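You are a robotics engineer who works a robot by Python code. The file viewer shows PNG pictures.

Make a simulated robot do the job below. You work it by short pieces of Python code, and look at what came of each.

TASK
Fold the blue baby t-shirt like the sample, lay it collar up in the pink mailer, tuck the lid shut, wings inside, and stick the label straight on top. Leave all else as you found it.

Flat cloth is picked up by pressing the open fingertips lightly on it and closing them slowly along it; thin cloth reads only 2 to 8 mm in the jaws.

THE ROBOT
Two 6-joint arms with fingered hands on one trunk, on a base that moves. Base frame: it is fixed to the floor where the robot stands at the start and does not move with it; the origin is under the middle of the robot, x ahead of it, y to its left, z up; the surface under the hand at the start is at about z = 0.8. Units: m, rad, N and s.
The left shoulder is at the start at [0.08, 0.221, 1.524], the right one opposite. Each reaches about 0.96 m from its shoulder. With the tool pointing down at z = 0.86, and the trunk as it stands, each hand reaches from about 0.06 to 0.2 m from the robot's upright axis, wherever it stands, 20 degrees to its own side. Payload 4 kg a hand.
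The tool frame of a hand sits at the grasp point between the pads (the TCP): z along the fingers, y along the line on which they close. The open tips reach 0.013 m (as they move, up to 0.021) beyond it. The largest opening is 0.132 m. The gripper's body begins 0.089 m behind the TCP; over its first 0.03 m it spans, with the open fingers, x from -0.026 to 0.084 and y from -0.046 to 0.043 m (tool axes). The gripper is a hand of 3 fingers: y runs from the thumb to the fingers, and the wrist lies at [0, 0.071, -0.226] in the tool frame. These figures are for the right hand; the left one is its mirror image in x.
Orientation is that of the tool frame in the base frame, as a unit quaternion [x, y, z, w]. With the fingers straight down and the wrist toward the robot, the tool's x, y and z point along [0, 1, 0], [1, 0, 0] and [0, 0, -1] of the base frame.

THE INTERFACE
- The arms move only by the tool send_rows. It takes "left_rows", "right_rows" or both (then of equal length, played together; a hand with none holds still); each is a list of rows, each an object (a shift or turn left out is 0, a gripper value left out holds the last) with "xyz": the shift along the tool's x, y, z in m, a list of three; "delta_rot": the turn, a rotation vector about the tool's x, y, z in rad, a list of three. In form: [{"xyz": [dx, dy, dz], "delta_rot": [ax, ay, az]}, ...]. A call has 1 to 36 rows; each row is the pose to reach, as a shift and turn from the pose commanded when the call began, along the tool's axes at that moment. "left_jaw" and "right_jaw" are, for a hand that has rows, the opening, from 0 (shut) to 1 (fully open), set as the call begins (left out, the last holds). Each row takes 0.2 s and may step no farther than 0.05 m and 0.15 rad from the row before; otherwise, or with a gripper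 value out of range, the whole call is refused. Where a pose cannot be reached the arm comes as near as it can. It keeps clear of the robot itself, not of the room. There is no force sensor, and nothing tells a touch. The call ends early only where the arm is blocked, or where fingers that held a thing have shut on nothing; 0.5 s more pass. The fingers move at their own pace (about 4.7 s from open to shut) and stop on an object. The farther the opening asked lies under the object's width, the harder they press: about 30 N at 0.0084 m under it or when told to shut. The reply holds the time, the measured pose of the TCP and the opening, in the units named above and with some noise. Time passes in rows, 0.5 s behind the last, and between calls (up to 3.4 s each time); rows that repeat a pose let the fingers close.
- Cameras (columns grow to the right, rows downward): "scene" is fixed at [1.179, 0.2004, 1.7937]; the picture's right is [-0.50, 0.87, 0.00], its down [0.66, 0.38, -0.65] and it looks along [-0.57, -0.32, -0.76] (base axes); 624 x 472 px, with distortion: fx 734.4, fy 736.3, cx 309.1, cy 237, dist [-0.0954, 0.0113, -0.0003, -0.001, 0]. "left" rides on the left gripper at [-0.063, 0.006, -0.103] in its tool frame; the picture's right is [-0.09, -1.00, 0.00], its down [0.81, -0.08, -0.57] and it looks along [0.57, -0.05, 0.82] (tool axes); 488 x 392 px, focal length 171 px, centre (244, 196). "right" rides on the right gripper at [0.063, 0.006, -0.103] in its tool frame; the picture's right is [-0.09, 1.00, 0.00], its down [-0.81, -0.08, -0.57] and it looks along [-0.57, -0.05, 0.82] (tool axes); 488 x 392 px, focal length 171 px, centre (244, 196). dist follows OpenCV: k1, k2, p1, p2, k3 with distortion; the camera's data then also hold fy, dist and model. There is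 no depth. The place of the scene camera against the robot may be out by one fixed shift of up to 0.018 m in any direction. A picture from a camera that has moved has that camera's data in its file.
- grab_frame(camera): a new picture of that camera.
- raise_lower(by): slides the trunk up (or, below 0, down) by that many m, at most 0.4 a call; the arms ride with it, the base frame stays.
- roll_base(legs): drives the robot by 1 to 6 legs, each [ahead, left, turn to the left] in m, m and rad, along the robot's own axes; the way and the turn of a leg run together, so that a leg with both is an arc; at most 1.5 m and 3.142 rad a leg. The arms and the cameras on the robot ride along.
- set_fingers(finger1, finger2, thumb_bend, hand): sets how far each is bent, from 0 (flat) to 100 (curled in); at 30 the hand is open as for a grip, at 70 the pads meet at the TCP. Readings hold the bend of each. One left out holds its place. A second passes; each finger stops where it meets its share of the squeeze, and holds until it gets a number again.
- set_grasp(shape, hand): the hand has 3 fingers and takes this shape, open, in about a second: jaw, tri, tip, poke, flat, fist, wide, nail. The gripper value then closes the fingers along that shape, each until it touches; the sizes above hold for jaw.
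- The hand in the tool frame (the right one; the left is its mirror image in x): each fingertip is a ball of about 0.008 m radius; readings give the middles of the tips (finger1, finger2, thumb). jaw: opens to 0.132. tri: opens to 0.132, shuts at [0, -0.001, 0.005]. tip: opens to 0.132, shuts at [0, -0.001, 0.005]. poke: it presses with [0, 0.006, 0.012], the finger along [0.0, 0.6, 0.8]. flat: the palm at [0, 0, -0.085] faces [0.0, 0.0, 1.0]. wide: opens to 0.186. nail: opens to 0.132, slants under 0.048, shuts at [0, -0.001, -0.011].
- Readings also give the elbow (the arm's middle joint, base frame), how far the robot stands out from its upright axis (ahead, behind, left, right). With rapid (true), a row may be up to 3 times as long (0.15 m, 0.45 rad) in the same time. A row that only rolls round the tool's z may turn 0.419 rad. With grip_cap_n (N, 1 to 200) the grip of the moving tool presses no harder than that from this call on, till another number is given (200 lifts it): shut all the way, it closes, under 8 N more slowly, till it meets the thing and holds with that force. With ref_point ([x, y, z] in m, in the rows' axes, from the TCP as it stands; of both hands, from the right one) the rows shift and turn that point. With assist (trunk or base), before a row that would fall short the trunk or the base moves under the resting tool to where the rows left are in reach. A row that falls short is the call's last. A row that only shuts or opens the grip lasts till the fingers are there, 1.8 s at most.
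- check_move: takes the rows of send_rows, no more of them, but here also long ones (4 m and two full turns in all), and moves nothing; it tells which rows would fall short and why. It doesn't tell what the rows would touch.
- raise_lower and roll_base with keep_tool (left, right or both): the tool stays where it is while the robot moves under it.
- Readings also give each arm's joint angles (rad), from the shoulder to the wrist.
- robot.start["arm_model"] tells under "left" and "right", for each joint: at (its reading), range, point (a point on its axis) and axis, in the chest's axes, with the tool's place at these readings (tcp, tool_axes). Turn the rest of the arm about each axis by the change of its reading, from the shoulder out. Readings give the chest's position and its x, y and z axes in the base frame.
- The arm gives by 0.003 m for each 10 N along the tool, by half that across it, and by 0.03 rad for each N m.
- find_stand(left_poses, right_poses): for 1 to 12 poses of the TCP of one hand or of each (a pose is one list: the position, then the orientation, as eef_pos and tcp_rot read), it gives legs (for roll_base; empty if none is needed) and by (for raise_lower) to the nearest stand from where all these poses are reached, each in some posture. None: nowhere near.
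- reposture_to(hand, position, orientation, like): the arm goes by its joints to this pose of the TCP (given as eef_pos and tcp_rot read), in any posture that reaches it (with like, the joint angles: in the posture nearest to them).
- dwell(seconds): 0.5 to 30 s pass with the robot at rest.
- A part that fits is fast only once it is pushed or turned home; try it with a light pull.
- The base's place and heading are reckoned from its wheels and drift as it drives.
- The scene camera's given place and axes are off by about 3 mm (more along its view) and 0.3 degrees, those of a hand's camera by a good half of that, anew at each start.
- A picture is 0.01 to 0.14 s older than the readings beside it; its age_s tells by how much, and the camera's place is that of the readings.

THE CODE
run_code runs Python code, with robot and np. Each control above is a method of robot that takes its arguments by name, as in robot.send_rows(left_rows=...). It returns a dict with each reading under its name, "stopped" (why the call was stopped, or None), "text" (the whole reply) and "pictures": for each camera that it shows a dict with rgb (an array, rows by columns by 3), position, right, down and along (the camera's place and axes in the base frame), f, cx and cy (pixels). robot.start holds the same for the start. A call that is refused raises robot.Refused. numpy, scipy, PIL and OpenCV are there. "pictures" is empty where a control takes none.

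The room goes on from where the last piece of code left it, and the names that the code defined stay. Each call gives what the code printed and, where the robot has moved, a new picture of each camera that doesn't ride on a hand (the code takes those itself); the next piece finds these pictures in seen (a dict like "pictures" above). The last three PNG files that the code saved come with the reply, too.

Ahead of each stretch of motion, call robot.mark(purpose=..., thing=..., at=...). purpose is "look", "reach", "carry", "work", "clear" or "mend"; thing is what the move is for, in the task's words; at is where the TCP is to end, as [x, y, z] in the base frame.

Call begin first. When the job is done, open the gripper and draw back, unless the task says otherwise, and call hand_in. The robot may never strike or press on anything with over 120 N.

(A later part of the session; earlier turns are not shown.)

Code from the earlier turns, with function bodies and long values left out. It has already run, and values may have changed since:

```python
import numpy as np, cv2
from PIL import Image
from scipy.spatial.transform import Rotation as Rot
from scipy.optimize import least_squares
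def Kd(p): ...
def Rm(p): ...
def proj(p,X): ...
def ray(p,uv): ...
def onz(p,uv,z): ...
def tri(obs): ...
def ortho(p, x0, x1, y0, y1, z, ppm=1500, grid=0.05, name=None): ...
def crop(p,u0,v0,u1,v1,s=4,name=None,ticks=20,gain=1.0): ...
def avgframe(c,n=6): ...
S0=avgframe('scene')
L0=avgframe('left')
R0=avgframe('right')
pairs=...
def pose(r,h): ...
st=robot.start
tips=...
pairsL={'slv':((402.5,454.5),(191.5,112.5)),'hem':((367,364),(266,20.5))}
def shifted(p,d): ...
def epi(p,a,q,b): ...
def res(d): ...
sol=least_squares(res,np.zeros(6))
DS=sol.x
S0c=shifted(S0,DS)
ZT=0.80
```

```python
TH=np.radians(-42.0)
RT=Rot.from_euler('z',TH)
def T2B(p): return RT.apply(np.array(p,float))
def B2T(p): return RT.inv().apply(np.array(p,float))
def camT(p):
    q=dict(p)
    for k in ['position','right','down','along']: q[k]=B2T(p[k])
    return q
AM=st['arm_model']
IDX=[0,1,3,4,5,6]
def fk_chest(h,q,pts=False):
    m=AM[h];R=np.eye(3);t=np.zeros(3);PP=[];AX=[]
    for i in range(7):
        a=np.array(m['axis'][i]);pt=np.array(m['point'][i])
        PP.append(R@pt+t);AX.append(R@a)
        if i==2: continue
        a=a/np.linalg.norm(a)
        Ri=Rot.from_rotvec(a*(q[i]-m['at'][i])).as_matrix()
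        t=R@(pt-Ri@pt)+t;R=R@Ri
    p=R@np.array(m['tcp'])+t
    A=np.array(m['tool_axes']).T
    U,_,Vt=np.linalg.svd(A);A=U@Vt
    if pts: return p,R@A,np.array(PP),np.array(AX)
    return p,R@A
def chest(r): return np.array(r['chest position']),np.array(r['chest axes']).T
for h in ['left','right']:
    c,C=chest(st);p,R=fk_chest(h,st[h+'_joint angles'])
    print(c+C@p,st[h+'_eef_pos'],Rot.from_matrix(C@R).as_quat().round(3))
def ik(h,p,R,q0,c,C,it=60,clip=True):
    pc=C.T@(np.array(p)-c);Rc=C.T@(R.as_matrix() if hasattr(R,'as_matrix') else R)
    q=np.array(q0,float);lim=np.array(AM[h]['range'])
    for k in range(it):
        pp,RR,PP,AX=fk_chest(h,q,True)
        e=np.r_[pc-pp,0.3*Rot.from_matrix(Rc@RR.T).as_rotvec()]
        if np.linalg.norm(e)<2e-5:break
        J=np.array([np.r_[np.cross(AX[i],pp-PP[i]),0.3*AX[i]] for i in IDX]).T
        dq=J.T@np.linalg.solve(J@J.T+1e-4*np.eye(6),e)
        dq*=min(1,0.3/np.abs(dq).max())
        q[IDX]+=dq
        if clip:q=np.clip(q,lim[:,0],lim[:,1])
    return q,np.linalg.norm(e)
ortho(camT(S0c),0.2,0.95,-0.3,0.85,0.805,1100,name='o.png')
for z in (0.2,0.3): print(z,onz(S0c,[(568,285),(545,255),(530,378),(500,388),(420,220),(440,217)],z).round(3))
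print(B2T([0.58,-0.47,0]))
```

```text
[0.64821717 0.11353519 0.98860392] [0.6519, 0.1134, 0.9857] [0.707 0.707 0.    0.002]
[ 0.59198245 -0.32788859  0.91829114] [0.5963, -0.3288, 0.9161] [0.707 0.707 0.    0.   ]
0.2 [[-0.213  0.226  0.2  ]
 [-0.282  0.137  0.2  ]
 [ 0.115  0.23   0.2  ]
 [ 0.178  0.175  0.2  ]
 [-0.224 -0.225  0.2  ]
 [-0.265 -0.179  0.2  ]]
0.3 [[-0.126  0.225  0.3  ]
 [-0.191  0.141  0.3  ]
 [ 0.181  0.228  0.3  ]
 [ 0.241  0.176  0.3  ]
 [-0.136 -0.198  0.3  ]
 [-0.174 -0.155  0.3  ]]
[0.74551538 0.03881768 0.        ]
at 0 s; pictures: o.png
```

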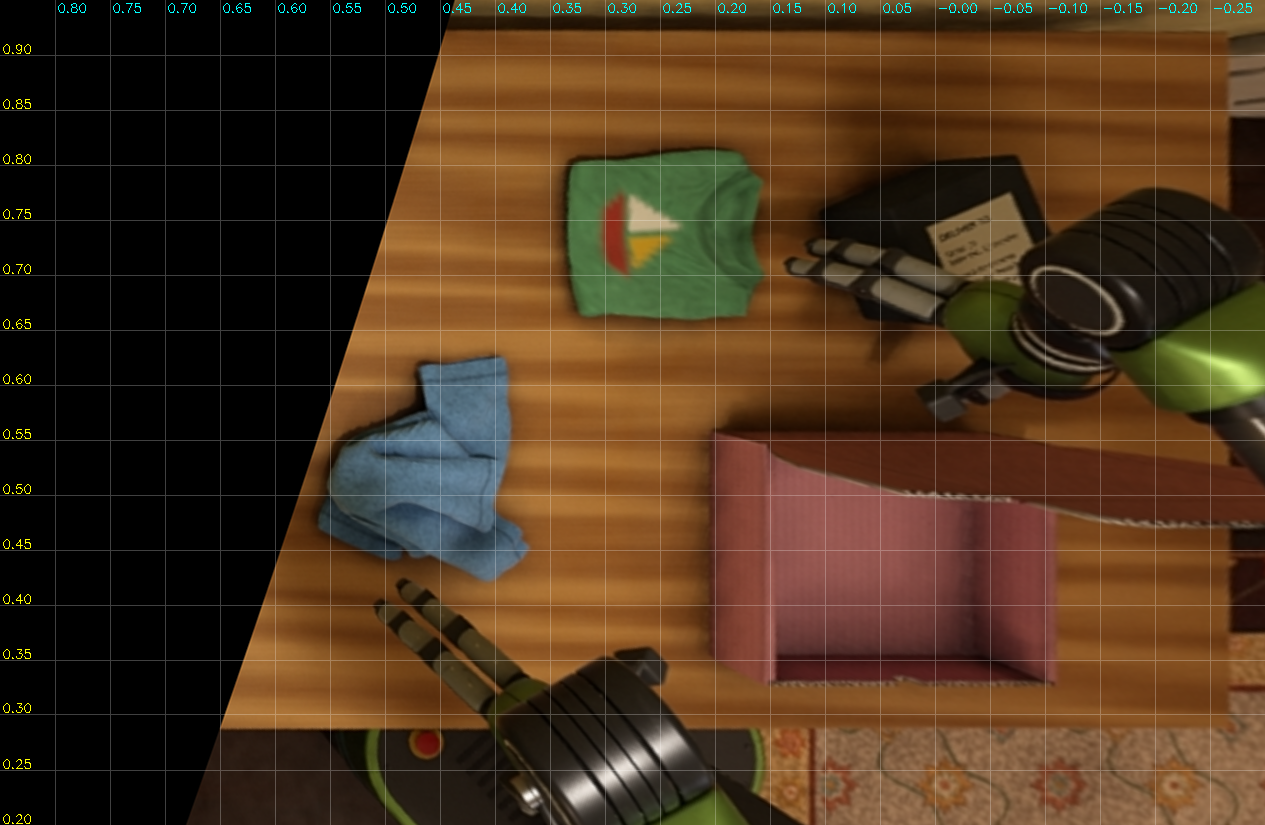

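```python
S0T=camT(S0c);R0T=camT(R0);L0T=camT(L0)
def onplane(p,uv,p0,n):
    v=ray(p,uv);o=np.array(p['position']);n=np.array(n,float)
    return o+v*(((np.array(p0)-o)@n)/(v@n))[:,None]
print('crease on Y=-0.045',onplane(R0T,[(85,228),(60,249),(30,274),(0,298)],[0,-0.045,0],[0,1,0]).round(3))
print('back wall',onplane(R0T,[(85,228),(113,200),(182,29),(152,5),(146,21)],[0.556,0,0],[1,0,0]).round(3))
for lean in (0,3,6,9):
    a=np.radians(lean);n=[np.cos(a),0,-np.sin(a)]
    print(lean,onplane(S0T,[(272,254),(277,243),(276,197),(264,162),(260,122),(242,82),(224,100),(235,160)],[0.556,0,0.862],n).round(3).tolist())
    print('   wing edge',onplane(R0T,[(85,228),(48,277),(0,327),(0,298)],[0.556,0,0.862],n).round(3).tolist())
for i in range(3):
    r=robot.grab_frame(camera='left');print(r['t'] if 't' in r else None,r.get('left_eef_pos'),r.get('left_tcp_rot'),r['pictures']['left']['position'])
print(r.keys())
crop(S0,200,60,330,290,5,'c2.png',gain=1.6,ticks=10)
```

```text
crease on Y=-0.045 [[ 0.557 -0.045  0.862]
 [ 0.555 -0.045  0.896]
 [ 0.552 -0.045  0.926]
 [ 0.55  -0.045  0.949]]
back wall [[ 0.556 -0.048  0.861]
 [ 0.556 -0.043  0.805]
 [ 0.556  0.199  0.795]
 [ 0.556  0.2    0.86 ]
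 [ 0.556  0.19   0.861]]
0 [[0.556, 0.204, 0.868], [0.556, 0.24, 0.936], [0.556, 0.246, 1.043], [0.556, 0.186, 1.056], [0.556, 0.177, 1.123], [0.556, 0.076, 1.117], [0.556, -0.095, 0.952], [0.556, -0.045, 0.851]]
   wing edge [[0.556, -0.048, 0.861], [0.556, -0.087, 0.909], [0.556, -0.089, 0.957], [0.556, -0.026, 0.954]]
3 [[0.556, 0.205, 0.87], [0.561, 0.26, 0.961], [0.568, 0.294, 1.095], [0.569, 0.241, 1.11], [0.573, 0.25, 1.187], [0.573, 0.157, 1.181], [0.562, -0.059, 0.981], [0.555, -0.05, 0.846]]
   wing edge [[0.556, -0.048, 0.861], [0.559, -0.075, 0.913], [0.561, -0.067, 0.962], [0.561, -0.009, 0.959]]
6 [[0.557, 0.209, 0.874], [0.572, 0.302, 1.012], [0.59, 0.38, 1.188], [0.592, 0.34, 1.206], [0.601, 0.372, 1.294], [0.601, 0.294, 1.287], [0.575, 0.014, 1.041], [0.553, -0.06, 0.836]]
   wing edge [[0.556, -0.048, 0.86], [0.562, -0.062, 0.918], [0.567, -0.042, 0.967], [0.567, 0.01, 0.964]]
9 [[0.561, 0.225, 0.894], [0.606, 0.436, 1.177], [0.643, 0.584, 1.409], [0.646, 0.566, 1.427], [0.658, 0.617, 1.509], [0.658, 0.57, 1.503], [0.613, 0.238, 1.222], [0.544, -0.109, 0.789]]
   wing edge [[0.556, -0.049, 0.86], [0.566, -0.045, 0.925], [0.574, -0.014, 0.973], [0.573, 0.031, 0.97]]
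None None None [0.6579 0.05   1.0873]
None None None [0.6579 0.05   1.0873]
None None None [0.6579 0.05   1.0873]
dict_keys(['stopped', 'text', 'taken', 'pictures'])
at 0 s; pictures: c2.png
```

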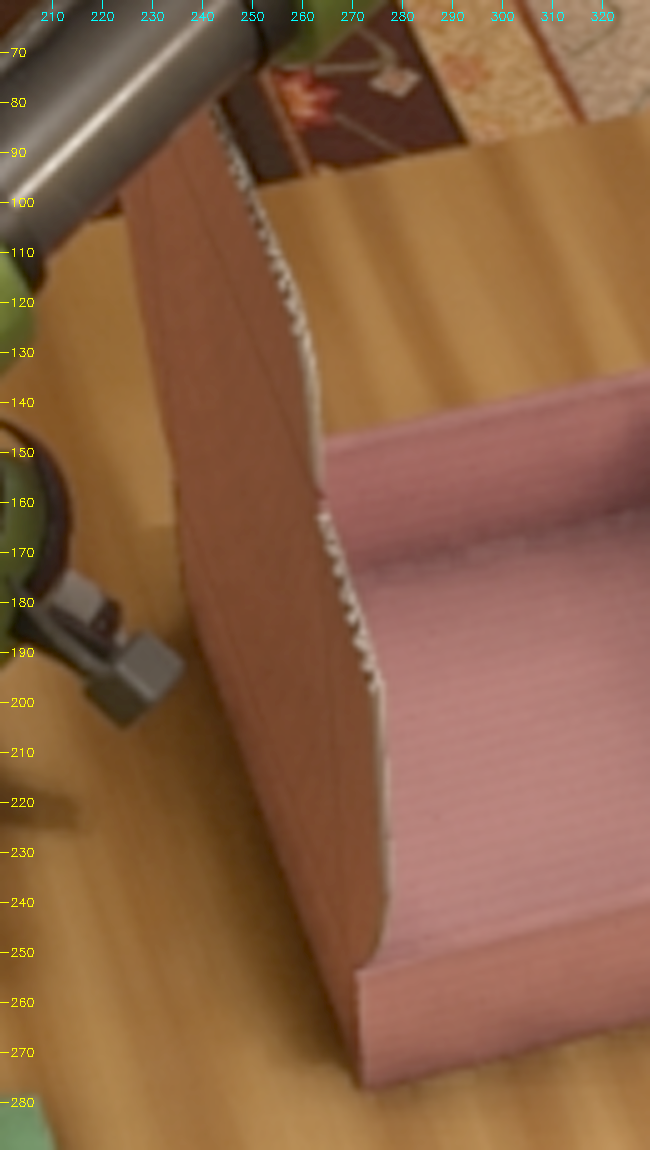

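```python
lib=r'''
from scipy.interpolate import CubicSpline, PchipInterpolator
from scipy.spatial.transform import RotationSpline, Slerp
# T = table frame (x across the table, y along it). OFF = odometry correction
def RTB(): return Rot.from_euler('z',TH+OFF[2])
def T2B(p): return RTB().apply(np.array(p,float))+np.array([OFF[0],OFF[1],0])
def B2T(p): return RTB().inv().apply(np.array(p,float)-np.array([OFF[0],OFF[1],0]))
def camT(p):
    q=dict(p);q['position']=B2T(p['position'])
    for k in ['right','down','along']: q[k]=RTB().inv().apply(np.array(p[k],float))
    return q
def sceneT(p):
    q=shifted(p,DS);Ri=Rot.from_euler('z',-TH)
    for k in ['position','right','down','along']: q[k]=Ri.apply(np.array(q[k],float))
    return q
def shot(c,n=4):
    p=avgframe(c,n)
    return sceneT(p) if c=='scene' else camT(p)
RD=Rot.from_matrix(np.array([[0,1,0],[1,0,0],[0,0,-1.]]).T)
def ori(yaw,lean=0,ldir=0):
    # fingers down, tool y along yaw (deg, T frame); then the fingers are swung by lean deg toward direction ldir
    a=np.radians(ldir);ax=np.array([np.sin(a),-np.cos(a),0])
    return Rot.from_rotvec(ax*np.radians(lean))*Rot.from_euler('z',np.radians(yaw))*RD
def meas(h,r=None):
    r=r or LAST
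    return B2T(r[h+'_eef_pos']),RTB().inv()*Rot.from_quat(r[h+'_tcp_rot'])
def cmd(h): return B2T(CMD[h][0]),RTB().inv()*CMD[h][1]
def sync(hs=('left','right')):
    for h in hs: CMD[h]=(np.array(LAST[h+'_eef_pos']),Rot.from_quat(LAST[h+'_tcp_rot']))
def tipsT(h,r=None):
    r=r or LAST;p,R=meas(h,r);return p+R.apply(np.array(r[h+'_fingertips']))
def chestT(r=None):
    c,C=chest(r or LAST);return B2T(c),RTB().inv().as_matrix()@C
def standT(x,y,psi,z): return np.array([x,y,z]),Rot.from_euler('z',np.radians(psi)).as_matrix()
def yawof(R):
    y=R.apply([0,1,0]);return np.degrees(np.arctan2(y[1],y[0]))
def report(r=None):
    r=r or LAST
    print('t',r.get('t'),'stopped',r.get('stopped'))
    for h in ('left','right'):
        p,R=meas(h,r);pc,Rc=cmd(h)
        print(h,'T',p.round(4),'yaw %.1f'%yawof(R),'z',R.apply([0,0,1]).round(2),'err mm',((p-pc)*1000).round(1),'rot %.3f'%(R*Rc.inv()).magnitude(),'w',r[h+'_width'],'bend',r[h+'_bend'],'q',np.round(r[h+'_joint angles'],2))
def upd(r):
    global LAST
    LAST={k:v for k,v in r.items() if k!='pictures'};LOG.append(LAST);return r
def dense(ws,n=400,ts=None,smooth=True):
    ps=np.array([w[0] for w in ws],float);Rs=Rot.concatenate([w[1] for w in ws])
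    if ts is None:
        d=[max(np.linalg.norm(ps[i+1]-ps[i]),0.3*(Rs[i+1]*Rs[i].inv()).magnitude(),1e-4) for i in range(len(ws)-1)]
        ts=np.r_[0,np.cumsum(d)]
    ts=np.array(ts,float)/ts[-1];u=np.linspace(0,1,n)
    if smooth and len(ws)>2: Pp=PchipInterpolator(ts,ps)(u)
    else: Pp=np.stack([np.interp(u,ts,ps[:,k]) for k in range(3)],1)
    return Pp,Slerp(ts,Rs)(u)
def plan(L=None,R=None,v=0.2,w=0.62,ts=None,smooth=True,ease=True,start=None,nmin=1):
    # waypoints (T frame) -> poses per row, both hands in step
    W={h:[(start[h] if start else cmd(h))]+list(x) for h,x in (('left',L),('right',R)) if x}
    if ts is None and len(W)==2 and len(W['left'])==len(W['right']):
        d=[max(max(np.linalg.norm(np.array(W[h][i+1][0])-W[h][i][0]),0.3*(W[h][i+1][1]*W[h][i][1].inv()).magnitude(),1e-4) for h in W) for i in range(len(W['left'])-1)]
        ts=np.r_[0,np.cumsum(d)]
    D={h:dense(W[h],ts=ts,smooth=smooth) for h in W}
    dt=np.zeros(399)
    for h,(Pp,Rr) in D.items():
        dt=np.maximum(dt,np.maximum(np.linalg.norm(np.diff(Pp,axis=0),axis=1)/v,(Rr[1:]*Rr[:-1].inv()).magnitude()/w))
    s=np.r_[0,np.cumsum(dt+1e-9)]
    n=max(nmin,int(np.ceil(s[-1]/0.2)))
    if ease and n>=3:
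        n+=1;wt=np.ones(n);wt[0]=0.5;wt[-1]=0.5
    else: wt=np.ones(n)
    f=np.cumsum(wt)/wt.sum();ui=np.interp(f*s[-1],s,np.linspace(0,1,400));u=np.linspace(0,1,400)
    out={}
    for h,(Pp,Rr) in D.items():
        pp=np.stack([np.interp(ui,u,Pp[:,k]) for k in range(3)],1);rr=Slerp(u,Rr)(np.clip(ui,0,1))
        out[h]=[(pp[i],rr[i]) for i in range(n)]
    return out
def torows(h,poses):
    p0,R0_=cmd(h)
    return [{'xyz':R0_.inv().apply(np.array(p)-p0).tolist(),'delta_rot':(R0_.inv()*R).as_rotvec().tolist()} for p,R in poses]
def run(pl,lj=None,rj=None,quiet=False,**kw):
    n=len(next(iter(pl.values())));k=int(np.ceil(n/36));cuts=np.linspace(0,n,k+1).round().astype(int)
    for a,b in zip(cuts[:-1],cuts[1:]):
        args=dict(kw)
        for h in pl: args[h+'_rows']=torows(h,pl[h][a:b])
        if a==0:
            if lj is not None: args['left_jaw']=float(lj)
            if rj is not None: args['right_jaw']=float(rj)
        r=upd(robot.send_rows(**args))
        for h in pl: CMD[h]=(T2B(pl[h][b-1][0]),RTB()*pl[h][b-1][1])
        if r.get('stopped'):
            print('STOPPED',r['stopped']);print(r['text'][:600]);report();sync(tuple(pl));return r
    if not quiet: report()
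    return r
def mark(purpose,thing,atT): robot.mark(purpose=purpose,thing=thing,at=[float(x) for x in T2B(atT).round(4)])
def capsules(h,q,c,C,p,R,w=0.04):
    _,_,PP,AX=fk_chest(h,q,True);PP=c+PP@C.T;AX=AX@C.T;s=1 if h=='right' else -1
    t=lambda x,y,z:p+R.apply([s*x,y,z])
    wr=PP[5];y=0.008+w/2
    return {'upper':(PP[1],PP[3],0.06),'fore':(PP[3],PP[4],0.055),'fore2':(PP[4],wr,0.045),'wrist':(wr-AX[5]*0.02,wr+AX[5]*0.02,0.06),
      'neck':(wr,t(0,0,-0.135),0.045),'palm':(t(0,-0.015,-0.11),t(0,0.015,-0.11),0.03),'cam':(t(0.03,0,-0.125),t(0.066,0.006,-0.108),0.02),
      'f1':(t(0.012,0.036,-0.09),t(0.012,y+0.012,-0.035),0.012),'f2':(t(-0.012,0.036,-0.09),t(-0.012,y+0.012,-0.035),0.012),'th':(t(0,-0.036,-0.09),t(0,-y-0.012,-0.035),0.012)}
def cpts(cs):
    Pn=[];rr=[];nm=[]
    for k,(a,b,r) in cs.items():
        n=max(2,int(np.linalg.norm(b-a)/0.015)+1)
        Pn+=list(np.linspace(a,b,n));rr+=[r]*n;nm+=[k]*n
    return np.array(Pn),np.array(rr),nm
def boxd(Pn,lo,hi): return np.linalg.norm(np.maximum(np.maximum(np.array(lo)-Pn,Pn-np.array(hi)),0),axis=1)
def sim(pl,stand=None,q0=None,w=0.04,show=True,other=None):
    c,C=stand or chestT();q={h:np.array((q0 or {}).get(h,LAST[h+'_joint angles']),float) for h in ('left','right')}
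    n=len(next(iter(pl.values())));worst={};emax={h:0 for h in pl};qs={h:[] for h in pl}
    def note(k,d,info):
        if k not in worst or d<worst[k][0]: worst[k]=(round(float(d),3),info)
    for i in range(n):
        cp={}
        for h in ('left','right'):
            if h in pl:
                p,R=pl[h][i];q[h],e=ik(h,p,R,q[h],c,C);emax[h]=max(emax[h],e);qs[h].append(q[h].copy())
            else: p,R=other or cmd(h)
            cp[h]=cpts(capsules(h,q[h],c,C,np.array(p),R,w))
            if h in pl:
                for o,(lo,hi) in OBS.items():
                    d=boxd(cp[h][0],lo,hi)-cp[h][1];j=d.argmin();note(h+'-'+o,d[j],(i,cp[h][2][j]))
        a,b=cp['left'],cp['right'];d=np.linalg.norm(a[0][:,None]-b[0][None],axis=2)-a[1][:,None]-b[1][None]
        j,k=np.unravel_index(d.argmin(),d.shape);note('arms',d[j,k],(i,a[2][j],b[2][k]))
    if show:
        print('rows',n,{k:v for k,v in worst.items() if v[0]<0.05})
        for h in pl:
            Q=np.array(qs[h])[:,IDX];print(' ',h,'ikerr %.4f'%emax[h],'min',Q.min(0).round(2),'max',Q.max(0).round(2),'end',Q[-1].round(2),'maxstep %.2f'%(np.abs(np.diff(Q,axis=0)).max() if len(Q)>1 else 0))
    return q
def ends(pl): return {h:pl[h][-1] for h in pl}
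'''
open('lib.py','w').write(lib)
OFF=np.zeros(3);CMD={};LOG=[];LAST={k:v for k,v in st.items() if k!='pictures'}
exec(lib)
sync();report()
OBS={'lid':([0.553,-0.04,0.8],[0.559,0.19,1.122]),'wings':([0.553,-0.097,0.87],[0.559,0.248,1.055]),'box':([0.35,-0.048,0.8],[0.556,0.2,0.864]),'block':([0.64,-0.03,0.8],[0.82,0.11,0.876])}
# stand 1 test
for psi,yy in ((32,0.32),):
  for zc in (1.524,1.42):
    stand=standT(0.02,yy,psi,zc);c,C=stand
    s0={}
    for h in ('left','right'):
        p,R=fk_chest(h,st[h+'_joint angles']);s0[h]=(c+C@p,Rot.from_matrix(C@R));print(h,s0[h][0].round(3))
    pl=plan(L=[((0.46,0.62,0.97),ori(120)),((0.45,0.53,0.9),ori(158)),((0.45,0.53,0.81),ori(158))],R=[((0.62,0.36,0.95),ori(-40)),((0.58,0.40,0.9),ori(-80)),((0.58,0.40,0.81),ori(-80))],start=s0)
    sim(pl,stand)
```

```text
t 0.0 stopped None
left T [0.4086 0.5205 0.9857] yaw 42.0 z [-0. -0. -1.] err mm [0. 0. 0.] rot 0.000 w 0.1319 bend [30.0, 30.0, 30.0] q [-0.17  0.93  0.    0.41  0.12 -2.02  0.18]
right T [0.6631 0.1547 0.9161] yaw 42.0 z [-0. -0. -1.] err mm [0. 0. 0.] rot 0.000 w 0.1319 bend [30.0, 30.0, 30.0] q [ 0.18  0.69  0.    0.65 -0.13 -2.02 -0.2 ]
left [0.506 0.758 0.991]
right [0.693 0.354 0.921]
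rows 22 {'right-lid': (0.048, (13, 'fore2')), 'right-wings': (0.016, (21, 'wrist'))}
  left ikerr 0.0424 min [-0.54  0.1   0.5   0.16 -2.01  0.25] max [-0.16  0.88  1.56  0.71 -0.69  2.62] end [-0.54  0.16  1.15  0.41 -0.69  2.51] maxstep 0.15
  right ikerr 0.0730 min [ 0.18  0.11  0.69 -0.1  -2.01 -0.15] max [ 0.27  0.68  1.49  0.73 -1.24  1.73] end [ 0.18  0.17  1.13  0.73 -1.24  1.55] maxstep 0.15
left [0.506 0.758 0.887]
right [0.693 0.354 0.817]
rows 22 {'right-lid': (0.033, (8, 'fore')), 'right-wings': (0.012, (2, 'fore'))}
  left ikerr 0.1013 min [-0.54  0.1   0.57  0.17 -2.01  0.26] max [-0.15  0.86  1.81  0.76 -1.    2.72] end [-0.54  0.1   1.54  0.31 -1.    2.66] maxstep 0.20
  right ikerr 0.1735 min [ 0.18  0.11  0.74 -0.1  -2.01 -0.16] max [ 0.28  0.66  1.76  0.77 -1.49  1.92] end [ 0.18  0.11  1.52  0.68 -1.49  1.77] maxstep 0.15
at 0 s; pictures: none, as the robot has not moved
```

```python
mark('reach','blue baby t-shirt',(0.70,0.38,0.916))
r=upd(robot.roll_base(legs=[[0.228,0.253,-0.175]]))
sync();print(r['text']);report()
print(B2T([r['robot x, y, heading'][0],r['robot x, y, heading'][1],0]))
```

```text
t: 2.8
left_eef_pos: [0.9125, 0.2318, 0.9853]
left_tcp_rot: [0.767, 0.641, -0.001, -0.001]
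left_width: 0.1319
left_shape: jaw
left_bend: [30.0, 30.0, 30.0]
left_fingertips: [[-0.012, 0.0735, 0.0056], [0.0119, 0.074, 0.0042], [-0.0004, -0.0741, 0.0038]]
left_joint angles: [-0.166, 0.942, 0.0, 0.38, 0.117, -2.011, 0.176]
left_elbow: [0.674, 0.328, 1.335]
right_eef_pos: [0.7794, -0.1937, 0.9161]
right_tcp_rot: [0.767, 0.642, -0.001, -0.001]
right_width: 0.1319
right_shape: jaw
right_bend: [30.0, 30.0, 30.0]
right_fingertips: [[0.0113, 0.0744, 0.0049], [-0.0116, 0.0739, 0.005], [0.0004, -0.0752, 0.004]]
right_joint angles: [0.182, 0.693, 0.0, 0.646, -0.129, -2.025, -0.197]
right_elbow: [0.541, -0.092, 1.26]
trunk travel left (down, up): [-0.777, 0.063]
robot x, y, heading: [0.2516, 0.2368, -0.175]
stands out: [0.78, 0.29, 0.3, 0.37]
chest position: [0.2562, 0.2333, 1.524]
chest axes: [[0.9844, -0.176, -0.0046], [0.176, 0.9844, -0.0001], [0.0045, -0.0007, 1.0]]
t 2.8 stopped None
left T [0.523  0.7828 0.9853] yaw 31.8 z [-0. -0. -1.] err mm [0. 0. 0.] rot 0.000 w 0.1319 bend [30.0, 30.0, 30.0] q [-0.17  0.94  0.    0.38  0.12 -2.01  0.18]
right T [0.7088 0.3776 0.9161] yaw 31.9 z [-0. -0. -1.] err mm [0. 0. 0.] rot 0.000 w 0.1319 bend [30.0, 30.0, 30.0] q [ 0.18  0.69  0.    0.65 -0.13 -2.02 -0.2 ]
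[0.02852511 0.34432996 0.        ]
at 3 s; pictures: scene
```

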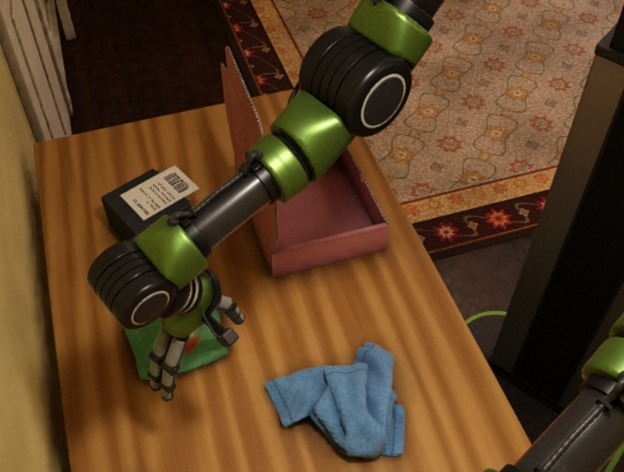

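```python
S1=shot('scene',6);R1=shot('right');L1=shot('left')
crop(S1,90,130,230,280,6,'c1.png',gain=1.3,ticks=10)
crop(R1,0,0,488,392,2,'c2.png',ticks=40)
crop(L1,0,0,488,392,2,'c3.png',ticks=40)
print(proj(S1,tipsT('right')))
```

```text
[[165.83649592 394.36785738]
 [154.53080869 384.22284264]
 [237.34620555 318.45550485]]
at 3 s; pictures: c1.png, c2.png, c3.png
```

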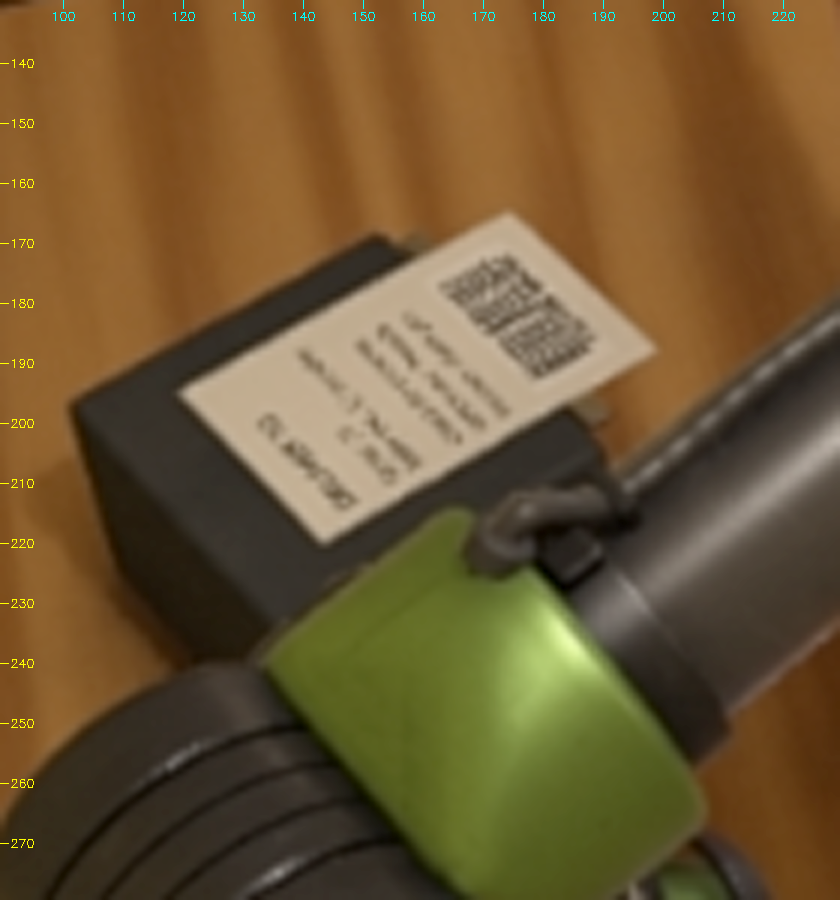

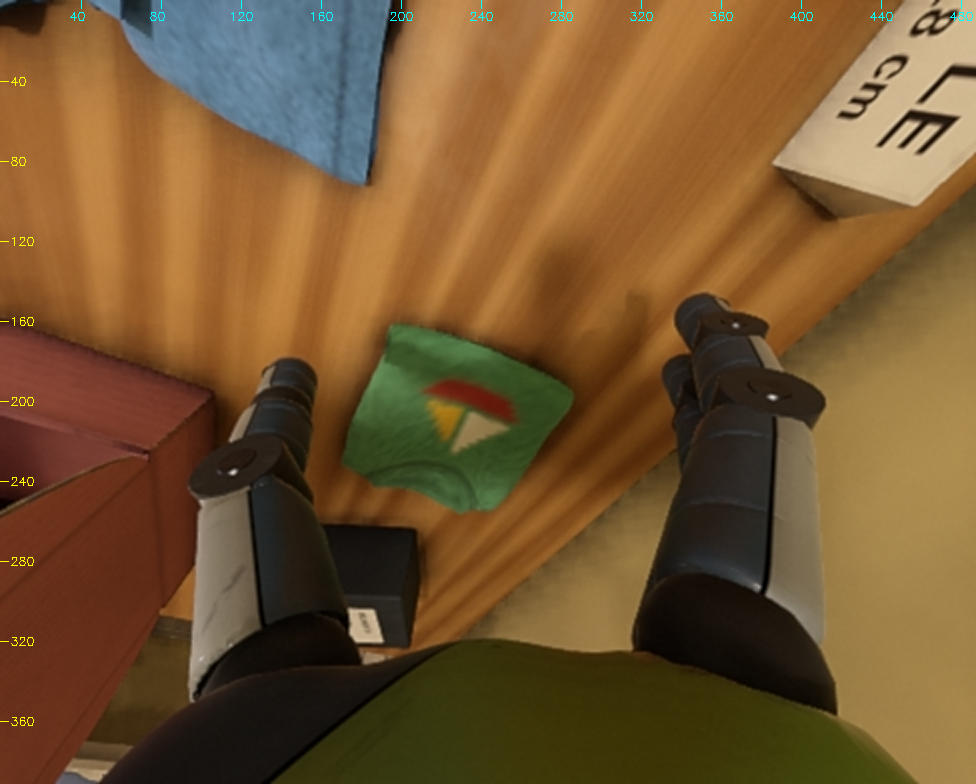

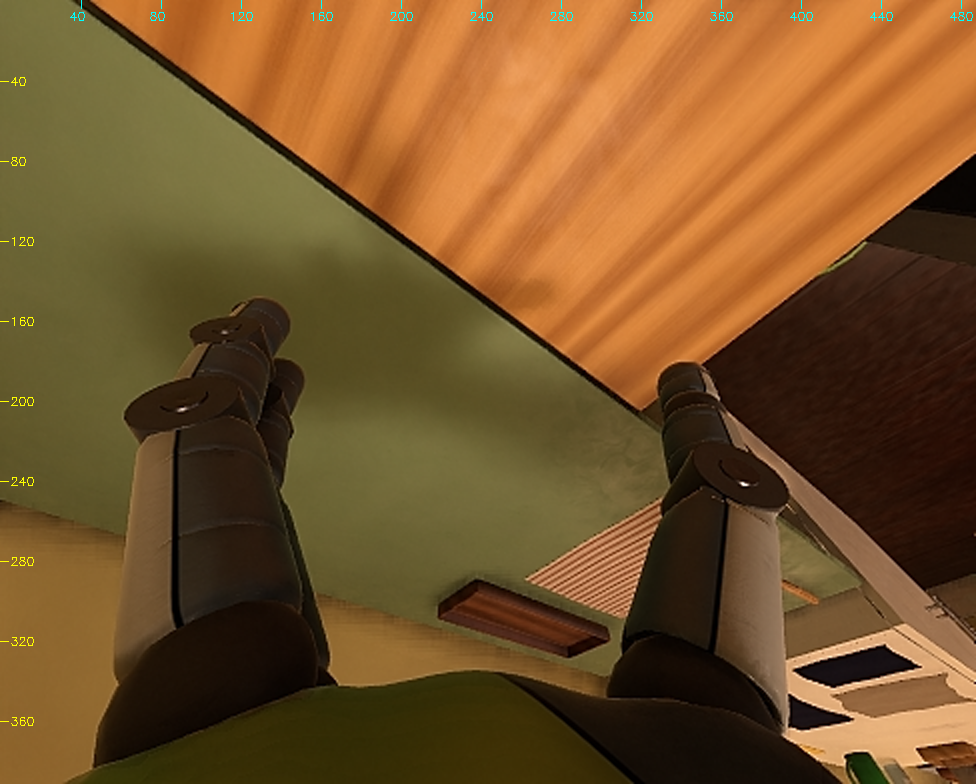

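```python
print('sign',onz(R1,[(387,82),(416,108)],0.8).round(3))
print('sleeve A',tri([(S1,(264.5,384)),(R1,(183,92))]))
print('label',onz(S1,[(119,195),(143.5,220.5),(199,187.7),(174.5,164.5)],0.8735).round(4))
lib2=r'''
def planj(L=None,R=None,v=0.22,w=0.65,stand=None,q0=None,start=None,seed=None):
    # like plan, but the way between the waypoints is laid in joint space
    c,C=stand or chestT();out={}
    for h,ws in (('left',L),('right',R)):
        if not ws: continue
        ws=[start[h] if start else cmd(h)]+list(ws);q=np.array((q0 or {}).get(h,LAST[h+'_joint angles']),float);Q=[];E=[]
        for i,(p,Rr) in enumerate(ws):
            if i>0:
                if seed and h in seed and i==len(ws)-1: q=np.array(seed[h],float)
                else:
                    for pp,rr in zip(*dense([ws[i-1],ws[i]],n=12)): q,e=ik(h,pp,rr,q,c,C,it=15)
                q,e=ik(h,p,Rr,q,c,C)
                if e>0.002: print('planj: waypoint',h,i,'ik err',round(e,4))
            pf,Rf=fk_chest(h,q);Q.append(q.copy());E.append(np.r_[np.array(p)-(c+C@pf),(Rr*Rot.from_matrix(C@Rf).inv()).as_rotvec()])
        Q=np.array(Q);ts=np.r_[0,np.cumsum(np.abs(np.diff(Q,axis=0)).max(1)+1e-3)];ts/=ts[-1]
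        u=np.linspace(0,1,41)[1:];QQ=PchipInterpolator(ts,Q)(u);EE=PchipInterpolator(ts,np.array(E))(u);o=[]
        for qq,ee in zip(QQ,EE):
            pf,Rf=fk_chest(h,qq);o.append((c+C@pf+ee[:3],Rot.from_rotvec(ee[3:])*Rot.from_matrix(C@Rf)))
        out[h]=o
    return plan(L=out.get('left'),R=out.get('right'),v=v,w=w,ts=np.linspace(0,1,41),smooth=False,start=start)
def showpath(pl,k=3):
    for h in pl:
        n=len(pl[h]);print(h,[(np.round(pl[h][i][0],3).tolist(),int(yawof(pl[h][i][1])),int(np.degrees(np.arccos(min(1,-pl[h][i][1].apply([0,0,1])[2]))))) for i in sorted(set(list(range(0,n,k))+[n-1]))])
'''
exec(lib2)
pl=planj(L=[((0.44,0.54,0.90),ori(158))],R=[((0.60,0.42,0.90),ori(-40))])
showpath(pl);q=sim(pl,w=0.08)
pl2=plan(L=[((0.45,0.53,0.81),ori(158))],R=[((0.60,0.42,0.81),ori(-40))],start=ends(pl));sim(pl2,q0=q);
```

```text
sign [[0.818 0.497 0.8  ]
 [0.869 0.495 0.8  ]]
sleeve A (array([0.62534378, 0.39050576, 0.79979285]), array([0.0013, 0.0013]))
label [[ 0.7728  0.0016  0.8735]
 [ 0.742   0.0734  0.8735]
 [ 0.6369  0.0273  0.8735]
 [ 0.6664 -0.0431  0.8735]]
left [([0.526, 0.783, 0.978], 34, 2), ([0.537, 0.775, 0.943], 50, 16), ([0.532, 0.754, 0.92], 70, 25), ([0.515, 0.719, 0.903], 94, 28), ([0.491, 0.671, 0.891], 118, 25), ([0.466, 0.613, 0.887], 138, 16), ([0.443, 0.551, 0.897], 155, 2), ([0.44, 0.54, 0.9], 158, 0)]
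right [([0.708, 0.379, 0.914], 30, 0), ([0.704, 0.388, 0.904], 18, 4), ([0.694, 0.395, 0.897], 7, 7), ([0.679, 0.4, 0.893], -4, 8), ([0.658, 0.406, 0.891], -16, 7), ([0.634, 0.412, 0.893], -27, 4), ([0.605, 0.419, 0.899], -38, 0), ([0.6, 0.42, 0.9], -39, 0)]
rows 20 {}
  left ikerr 0.0012 min [-0.57  0.04  0.21  0.12 -1.88  0.23] max [-0.18  1.01  1.57  0.29 -0.96  2.69] end [-0.57  0.04  1.57  0.29 -0.96  2.69] maxstep 0.14
  right ikerr 0.0000 min [ 0.17  0.26  0.59 -0.11 -1.99 -0.16] max [ 0.18  0.72  1.28  0.63 -1.86  1.17] end [ 0.17  0.26  1.28  0.63 -1.86  1.17] maxstep 0.07
rows 4 {'right-wings': (0.04, (3, 'fore2'))}
  left ikerr 0.0000 min [-0.59  0.04  1.2   0.29 -0.92  2.6 ] max [-0.57  0.12  1.52  0.35 -0.69  2.67] end [-0.59  0.12  1.2   0.35 -0.69  2.6 ] maxstep 0.13
  right ikerr 0.0000 min [ 0.17  0.27  0.88  0.6  -1.82  0.98] max [ 0.17  0.35  1.23  0.63 -1.6   1.14] end [ 0.17  0.35  0.88  0.6  -1.6   0.98] maxstep 0.15
at 3 s; pictures: none, as the robot has not moved
```

```python
pl=planj(L=[((0.44,0.54,0.915),ori(158))],R=[((0.60,0.42,0.915),ori(-40))])
mark('reach','sleeves of the blue baby t-shirt',(0.60,0.42,0.915))
r=run(pl,lj=0.3,rj=0.3)
print(r['left_fingertips'],r['right_fingertips'])
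R2=shot('right');L2=shot('left')
crop(R2,0,0,488,392,2,'c2.png',ticks=40)
crop(L2,0,0,488,392,2,'c3.png',ticks=40)
```

```text
t 7.8 stopped None
left T [0.4367 0.538  0.9173] yaw 158.0 z [-0. -0. -1.] err mm [-3.3 -2.   2.3] rot 0.004 w 0.0388 bend [58.0, 58.0, 58.0] q [-0.57  0.02  0.    1.64  0.28 -1.02  2.71]
right T [0.598  0.4185 0.9163] yaw -39.9 z [ 0.  0. -1.] err mm [-2.  -1.5  1.3] rot 0.003 w 0.0393 bend [58.0, 58.0, 58.0] q [ 0.17  0.25  0.    1.36  0.64 -1.9   1.2 ]
[[-0.0121, 0.0269, 0.0051], [0.012, 0.0274, 0.0052], [0.0003, -0.0289, 0.0038]] [[0.0121, 0.0277, 0.0052], [-0.0119, 0.0281, 0.0048], [-0.0008, -0.0293, 0.0048]]
at 8 s; pictures: scene, c2.png, c3.png
```

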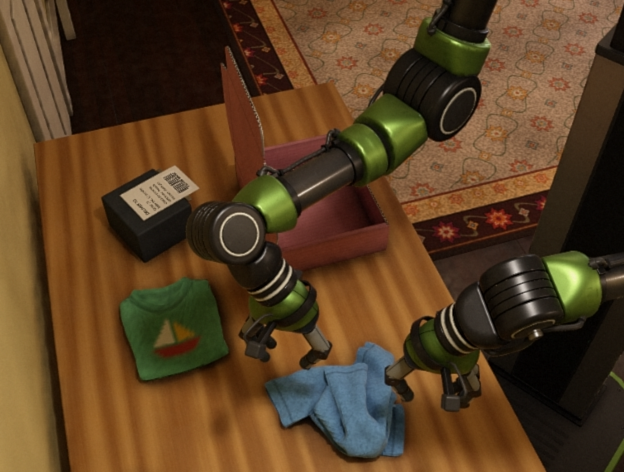

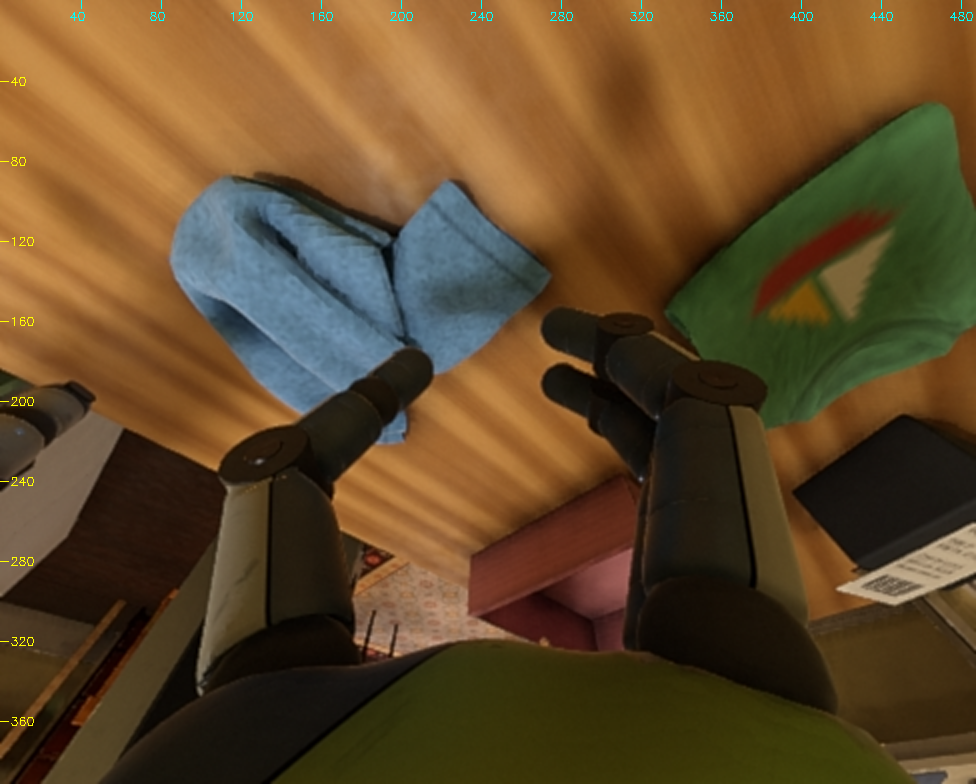

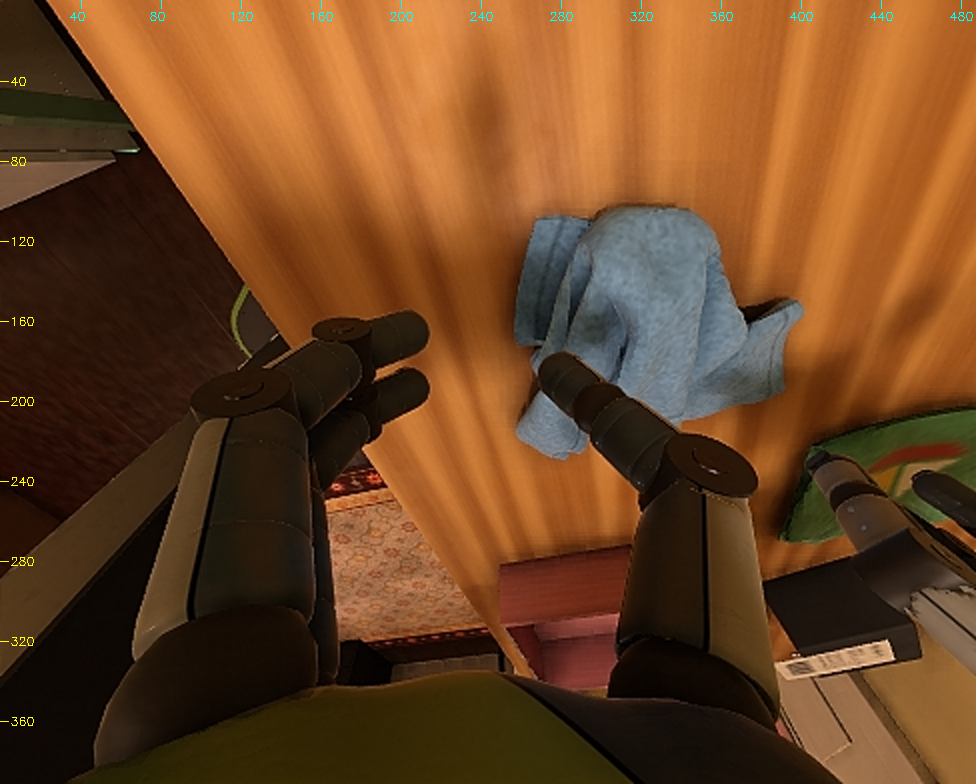

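```python
crop(L2,240,90,410,240,6,'c1.png',ticks=10,gain=1.2)
crop(R2,75,75,285,230,5,'c2.png',ticks=10,gain=1.2)
a=ortho(S1,0.3,0.85,0.15,0.65,0.803,900);b=ortho(R2,0.3,0.85,0.15,0.65,0.803,900);c=ortho(L2,0.3,0.85,0.15,0.65,0.803,900)
Image.fromarray(np.hstack([a,b,c])).save('o.png')
```

```text
at 8 s; pictures: c1.png, c2.png, o.png
```

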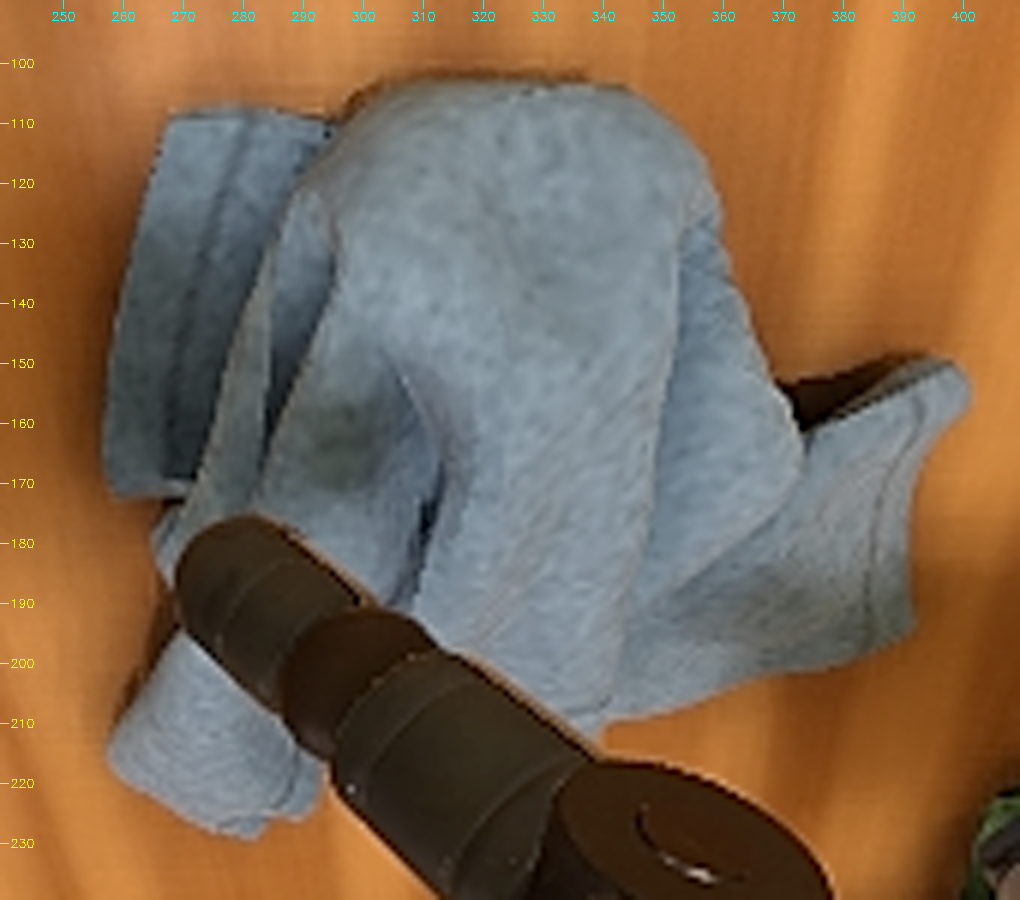

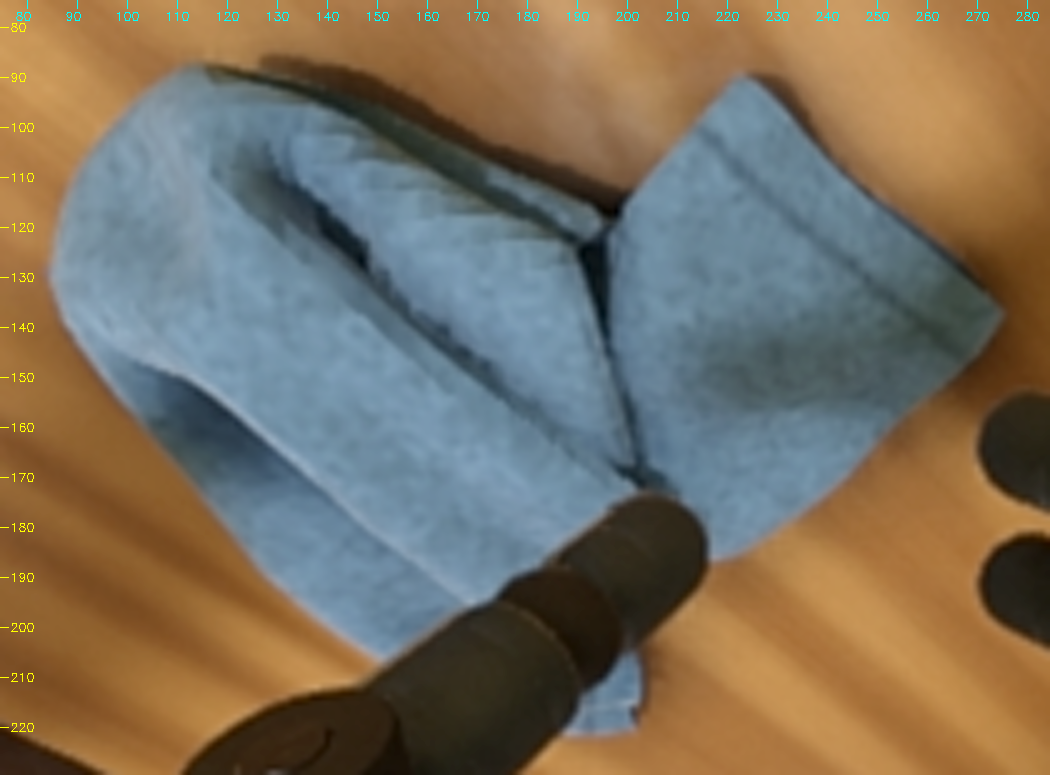

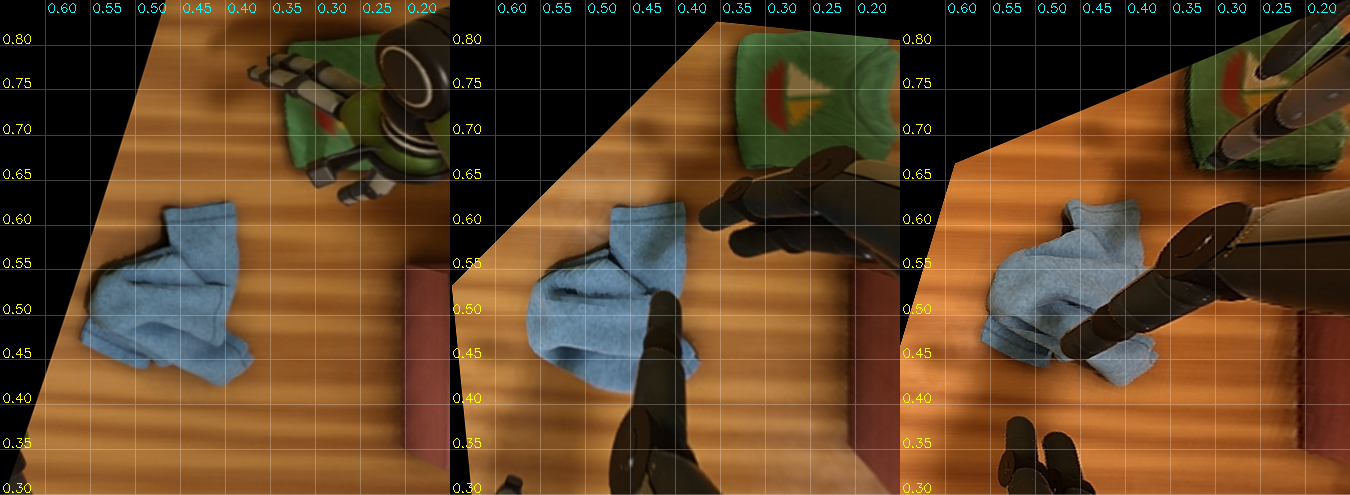

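```python
for k,o in {'A top':[(S1,(264.5,384)),(R2,(275,137.5)),(L2,(392,194))],'A bot':[(S1,(283.5,427)),(R2,(224,89.5)),(L2,(400,153))],
 'A top seam':[(S1,(273.5,379.5)),(R2,(267.5,147)),(L2,(383,199))],'A bot seam':[(S1,(291.5,421.5)),(R2,(215,101)),(L2,(391,154))],
 'B c1':[(S1,(402.5,454.5)),(L0T,(191.5,112.5)),(L2,(267.5,109))],'B c2':[(S1,(402,404.5)),(L2,(257.5,171)),(L0T,(241,88))],
 'B seam1':[(S1,(392,456)),(L0T,(185.5,102.5)),(L2,(281,107.5))],
 'heap':[(S1,(396.5,397)),(L0T,(238,85)),(L2,(265,179))],'heap2':[(S1,(392.5,355)),(L0T,(297,55)),(L2,(257.5,216))]}.items():
    X,r=tri(o);print(k,X.round(4),r)
def hp(im):
    g=cv2.cvtColor(im,cv2.COLOR_RGB2GRAY).astype(np.float32);g=np.log(g+5);return cv2.GaussianBlur(g,(0,0),2)-cv2.GaussianBlur(g,(0,0),20)
for z in np.arange(0.79,0.812,0.002):
    a=hp(ortho(R2,0.42,0.66,0.58,0.63,z,1000,grid=0));b=hp(ortho(L2,0.42,0.66,0.58,0.63,z,1000,grid=0))
    a2=hp(ortho(L0T,0.32,0.6,0.62,0.72,z,1000,grid=0));b2=hp(ortho(L1,0.32,0.6,0.62,0.72,z,1000,grid=0))
    print(round(z,3),np.corrcoef(a[:150].ravel(),b[:150].ravel())[0,1].round(3),np.corrcoef(a2.ravel(),b2.ravel())[0,1].round(3))
```

```text
A top [0.6253 0.3938 0.8071] [0.0004 0.001  0.0011]
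A bot [0.6187 0.4693 0.8124] [0.0028 0.0008 0.003 ]
A top seam [0.6111 0.3923 0.8109] [0.0008 0.0008 0.0003]
A bot seam [0.6057 0.4695 0.816 ] [0.0002 0.0003 0.0005]
B c1 [0.4724 0.5633 0.8127] [0.0013 0.0024 0.0021]
B c2 [0.444  0.4907 0.8102] [0.0019 0.0021 0.0039]
B seam1 [0.4867 0.5599 0.8103] [0.0012 0.0021 0.0017]
heap [0.4516 0.4889 0.8332] [0.0012 0.0016 0.0021]
heap2 [0.4245 0.413  0.813 ] [0.0033 0.0022 0.0025]
0.79 0.214 0.077
0.792 0.219 0.079
0.794 0.226 0.08
0.796 0.232 0.081
0.798 0.235 0.081
0.8 0.239 0.081
0.802 0.245 0.081
0.804 0.248 0.081
0.806 0.248 0.08
0.808 0.256 0.078
0.81 0.259 0.075
0.812 0.262 0.071
at 8 s; pictures: none, as the robot has not moved
```

```python
def edge_pts(p,A,B,n=12,rng=7):
    # subpixel strongest colour edge near the image of the segment A-B
    im=cv2.GaussianBlur(p['rgb'].astype(np.float32),(0,0),0.8);out=[]
    for s in np.linspace(0,1,n):
        X=np.array(A)*(1-s)+np.array(B)*s;u=proj(p,X)[0];u2=proj(p,X+0.01*(np.array(B)-A))[0];d=u2-u;d/=np.linalg.norm(d);nn=np.array([-d[1],d[0]])
        t=np.arange(-rng,rng+.01,0.25);pr=0
        for o in (-2,-1,0,1,2):
            xy=(u+o*d+t[:,None]*nn).astype(np.float32);pr=pr+cv2.remap(im,xy[:,0][None],xy[:,1][None],cv2.INTER_LINEAR)[0]
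        g=np.linalg.norm(pr[4:]-pr[:-4],axis=1);j=g.argmax();out.append(u+t[j+2]*nn)
    return np.array(out)
for nm,p,A,B in [('S',S1,(0.287,0.25,0.8),(0.287,0.6,0.8)),('L0',L0T,(0.287,0.3,0.8),(0.287,0.55,0.8)),('L1',L1,(0.287,0.5,0.8),(0.287,0.7,0.8)),('L2',L2,(0.287,0.55,0.8),(0.287,0.66,0.8)),('R2',R2,(0.287,0.43,0.8),(0.287,0.50,0.8))]:
    e=edge_pts(p,A,B);print(nm,[np.median(onz(p,e,z)[:,0]).round(4) for z in (0.795,0.8,0.805,0.81)])
for nm,p,A,B in [('S',S1,(0.38,0.199,0.8),(0.53,0.199,0.8)),('L2',L2,(0.37,0.199,0.8),(0.48,0.199,0.8)),('R2',R2,(0.38,0.199,0.8),(0.52,0.199,0.8)),('R1',R1,(0.43,0.199,0.8),(0.53,0.199,0.8))]:
    e=edge_pts(p,A,B,rng=4);print('box',nm,[np.median(onz(p,e,z)[:,1]).round(4) for z in (0.795,0.8,0.805,0.81)])
for nm,p,A,B in [('S',S1,(0.92,-0.2,0.8),(0.92,0.2,0.8)),('R0',R0T,(0.92,-0.1,0.8),(0.92,0.0,0.8)),('R0b',R0T,(0.92,0.22,0.8),(0.92,0.3,0.8)),('R1',R1,(0.92,0.05,0.8),(0.92,0.3,0.8))]:
    e=edge_pts(p,A,B,rng=4);print('far',nm,[np.median(onz(p,e,z)[:,0]).round(4) for z in (0.795,0.8,0.805,0.81)])
```

```text
S [np.float64(0.2827), np.float64(0.285), np.float64(0.2873), np.float64(0.2895)]
L0 [np.float64(0.2873), np.float64(0.2902), np.float64(0.2931), np.float64(0.2959)]
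L1 [np.float64(0.2883), np.float64(0.293), np.float64(0.2977), np.float64(0.3024)]
L2 [np.float64(0.2823), np.float64(0.2861), np.float64(0.29), np.float64(0.2939)]
R2 [np.float64(0.2831), np.float64(0.2911), np.float64(0.2992), np.float64(0.3072)]
box S [np.float64(0.1936), np.float64(0.1973), np.float64(0.2011), np.float64(0.2048)]
box L2 [np.float64(0.1944), np.float64(0.2034), np.float64(0.2124), np.float64(0.2215)]
box R2 [np.float64(0.1995), np.float64(0.2054), np.float64(0.2113), np.float64(0.2172)]
box R1 [np.float64(0.1987), np.float64(0.204), np.float64(0.2093), np.float64(0.2145)]
far S [np.float64(0.9233), np.float64(0.9224), np.float64(0.9214), np.float64(0.9204)]
far R0 [np.float64(0.9162), np.float64(0.9097), np.float64(0.9032), np.float64(0.8967)]
far R0b [np.float64(0.9261), np.float64(0.9194), np.float64(0.9127), np.float64(0.9059)]
far R1 [np.float64(0.9239), np.float64(0.9185), np.float64(0.913), np.float64(0.9076)]
at 8 s; pictures: none, as the robot has not moved
```

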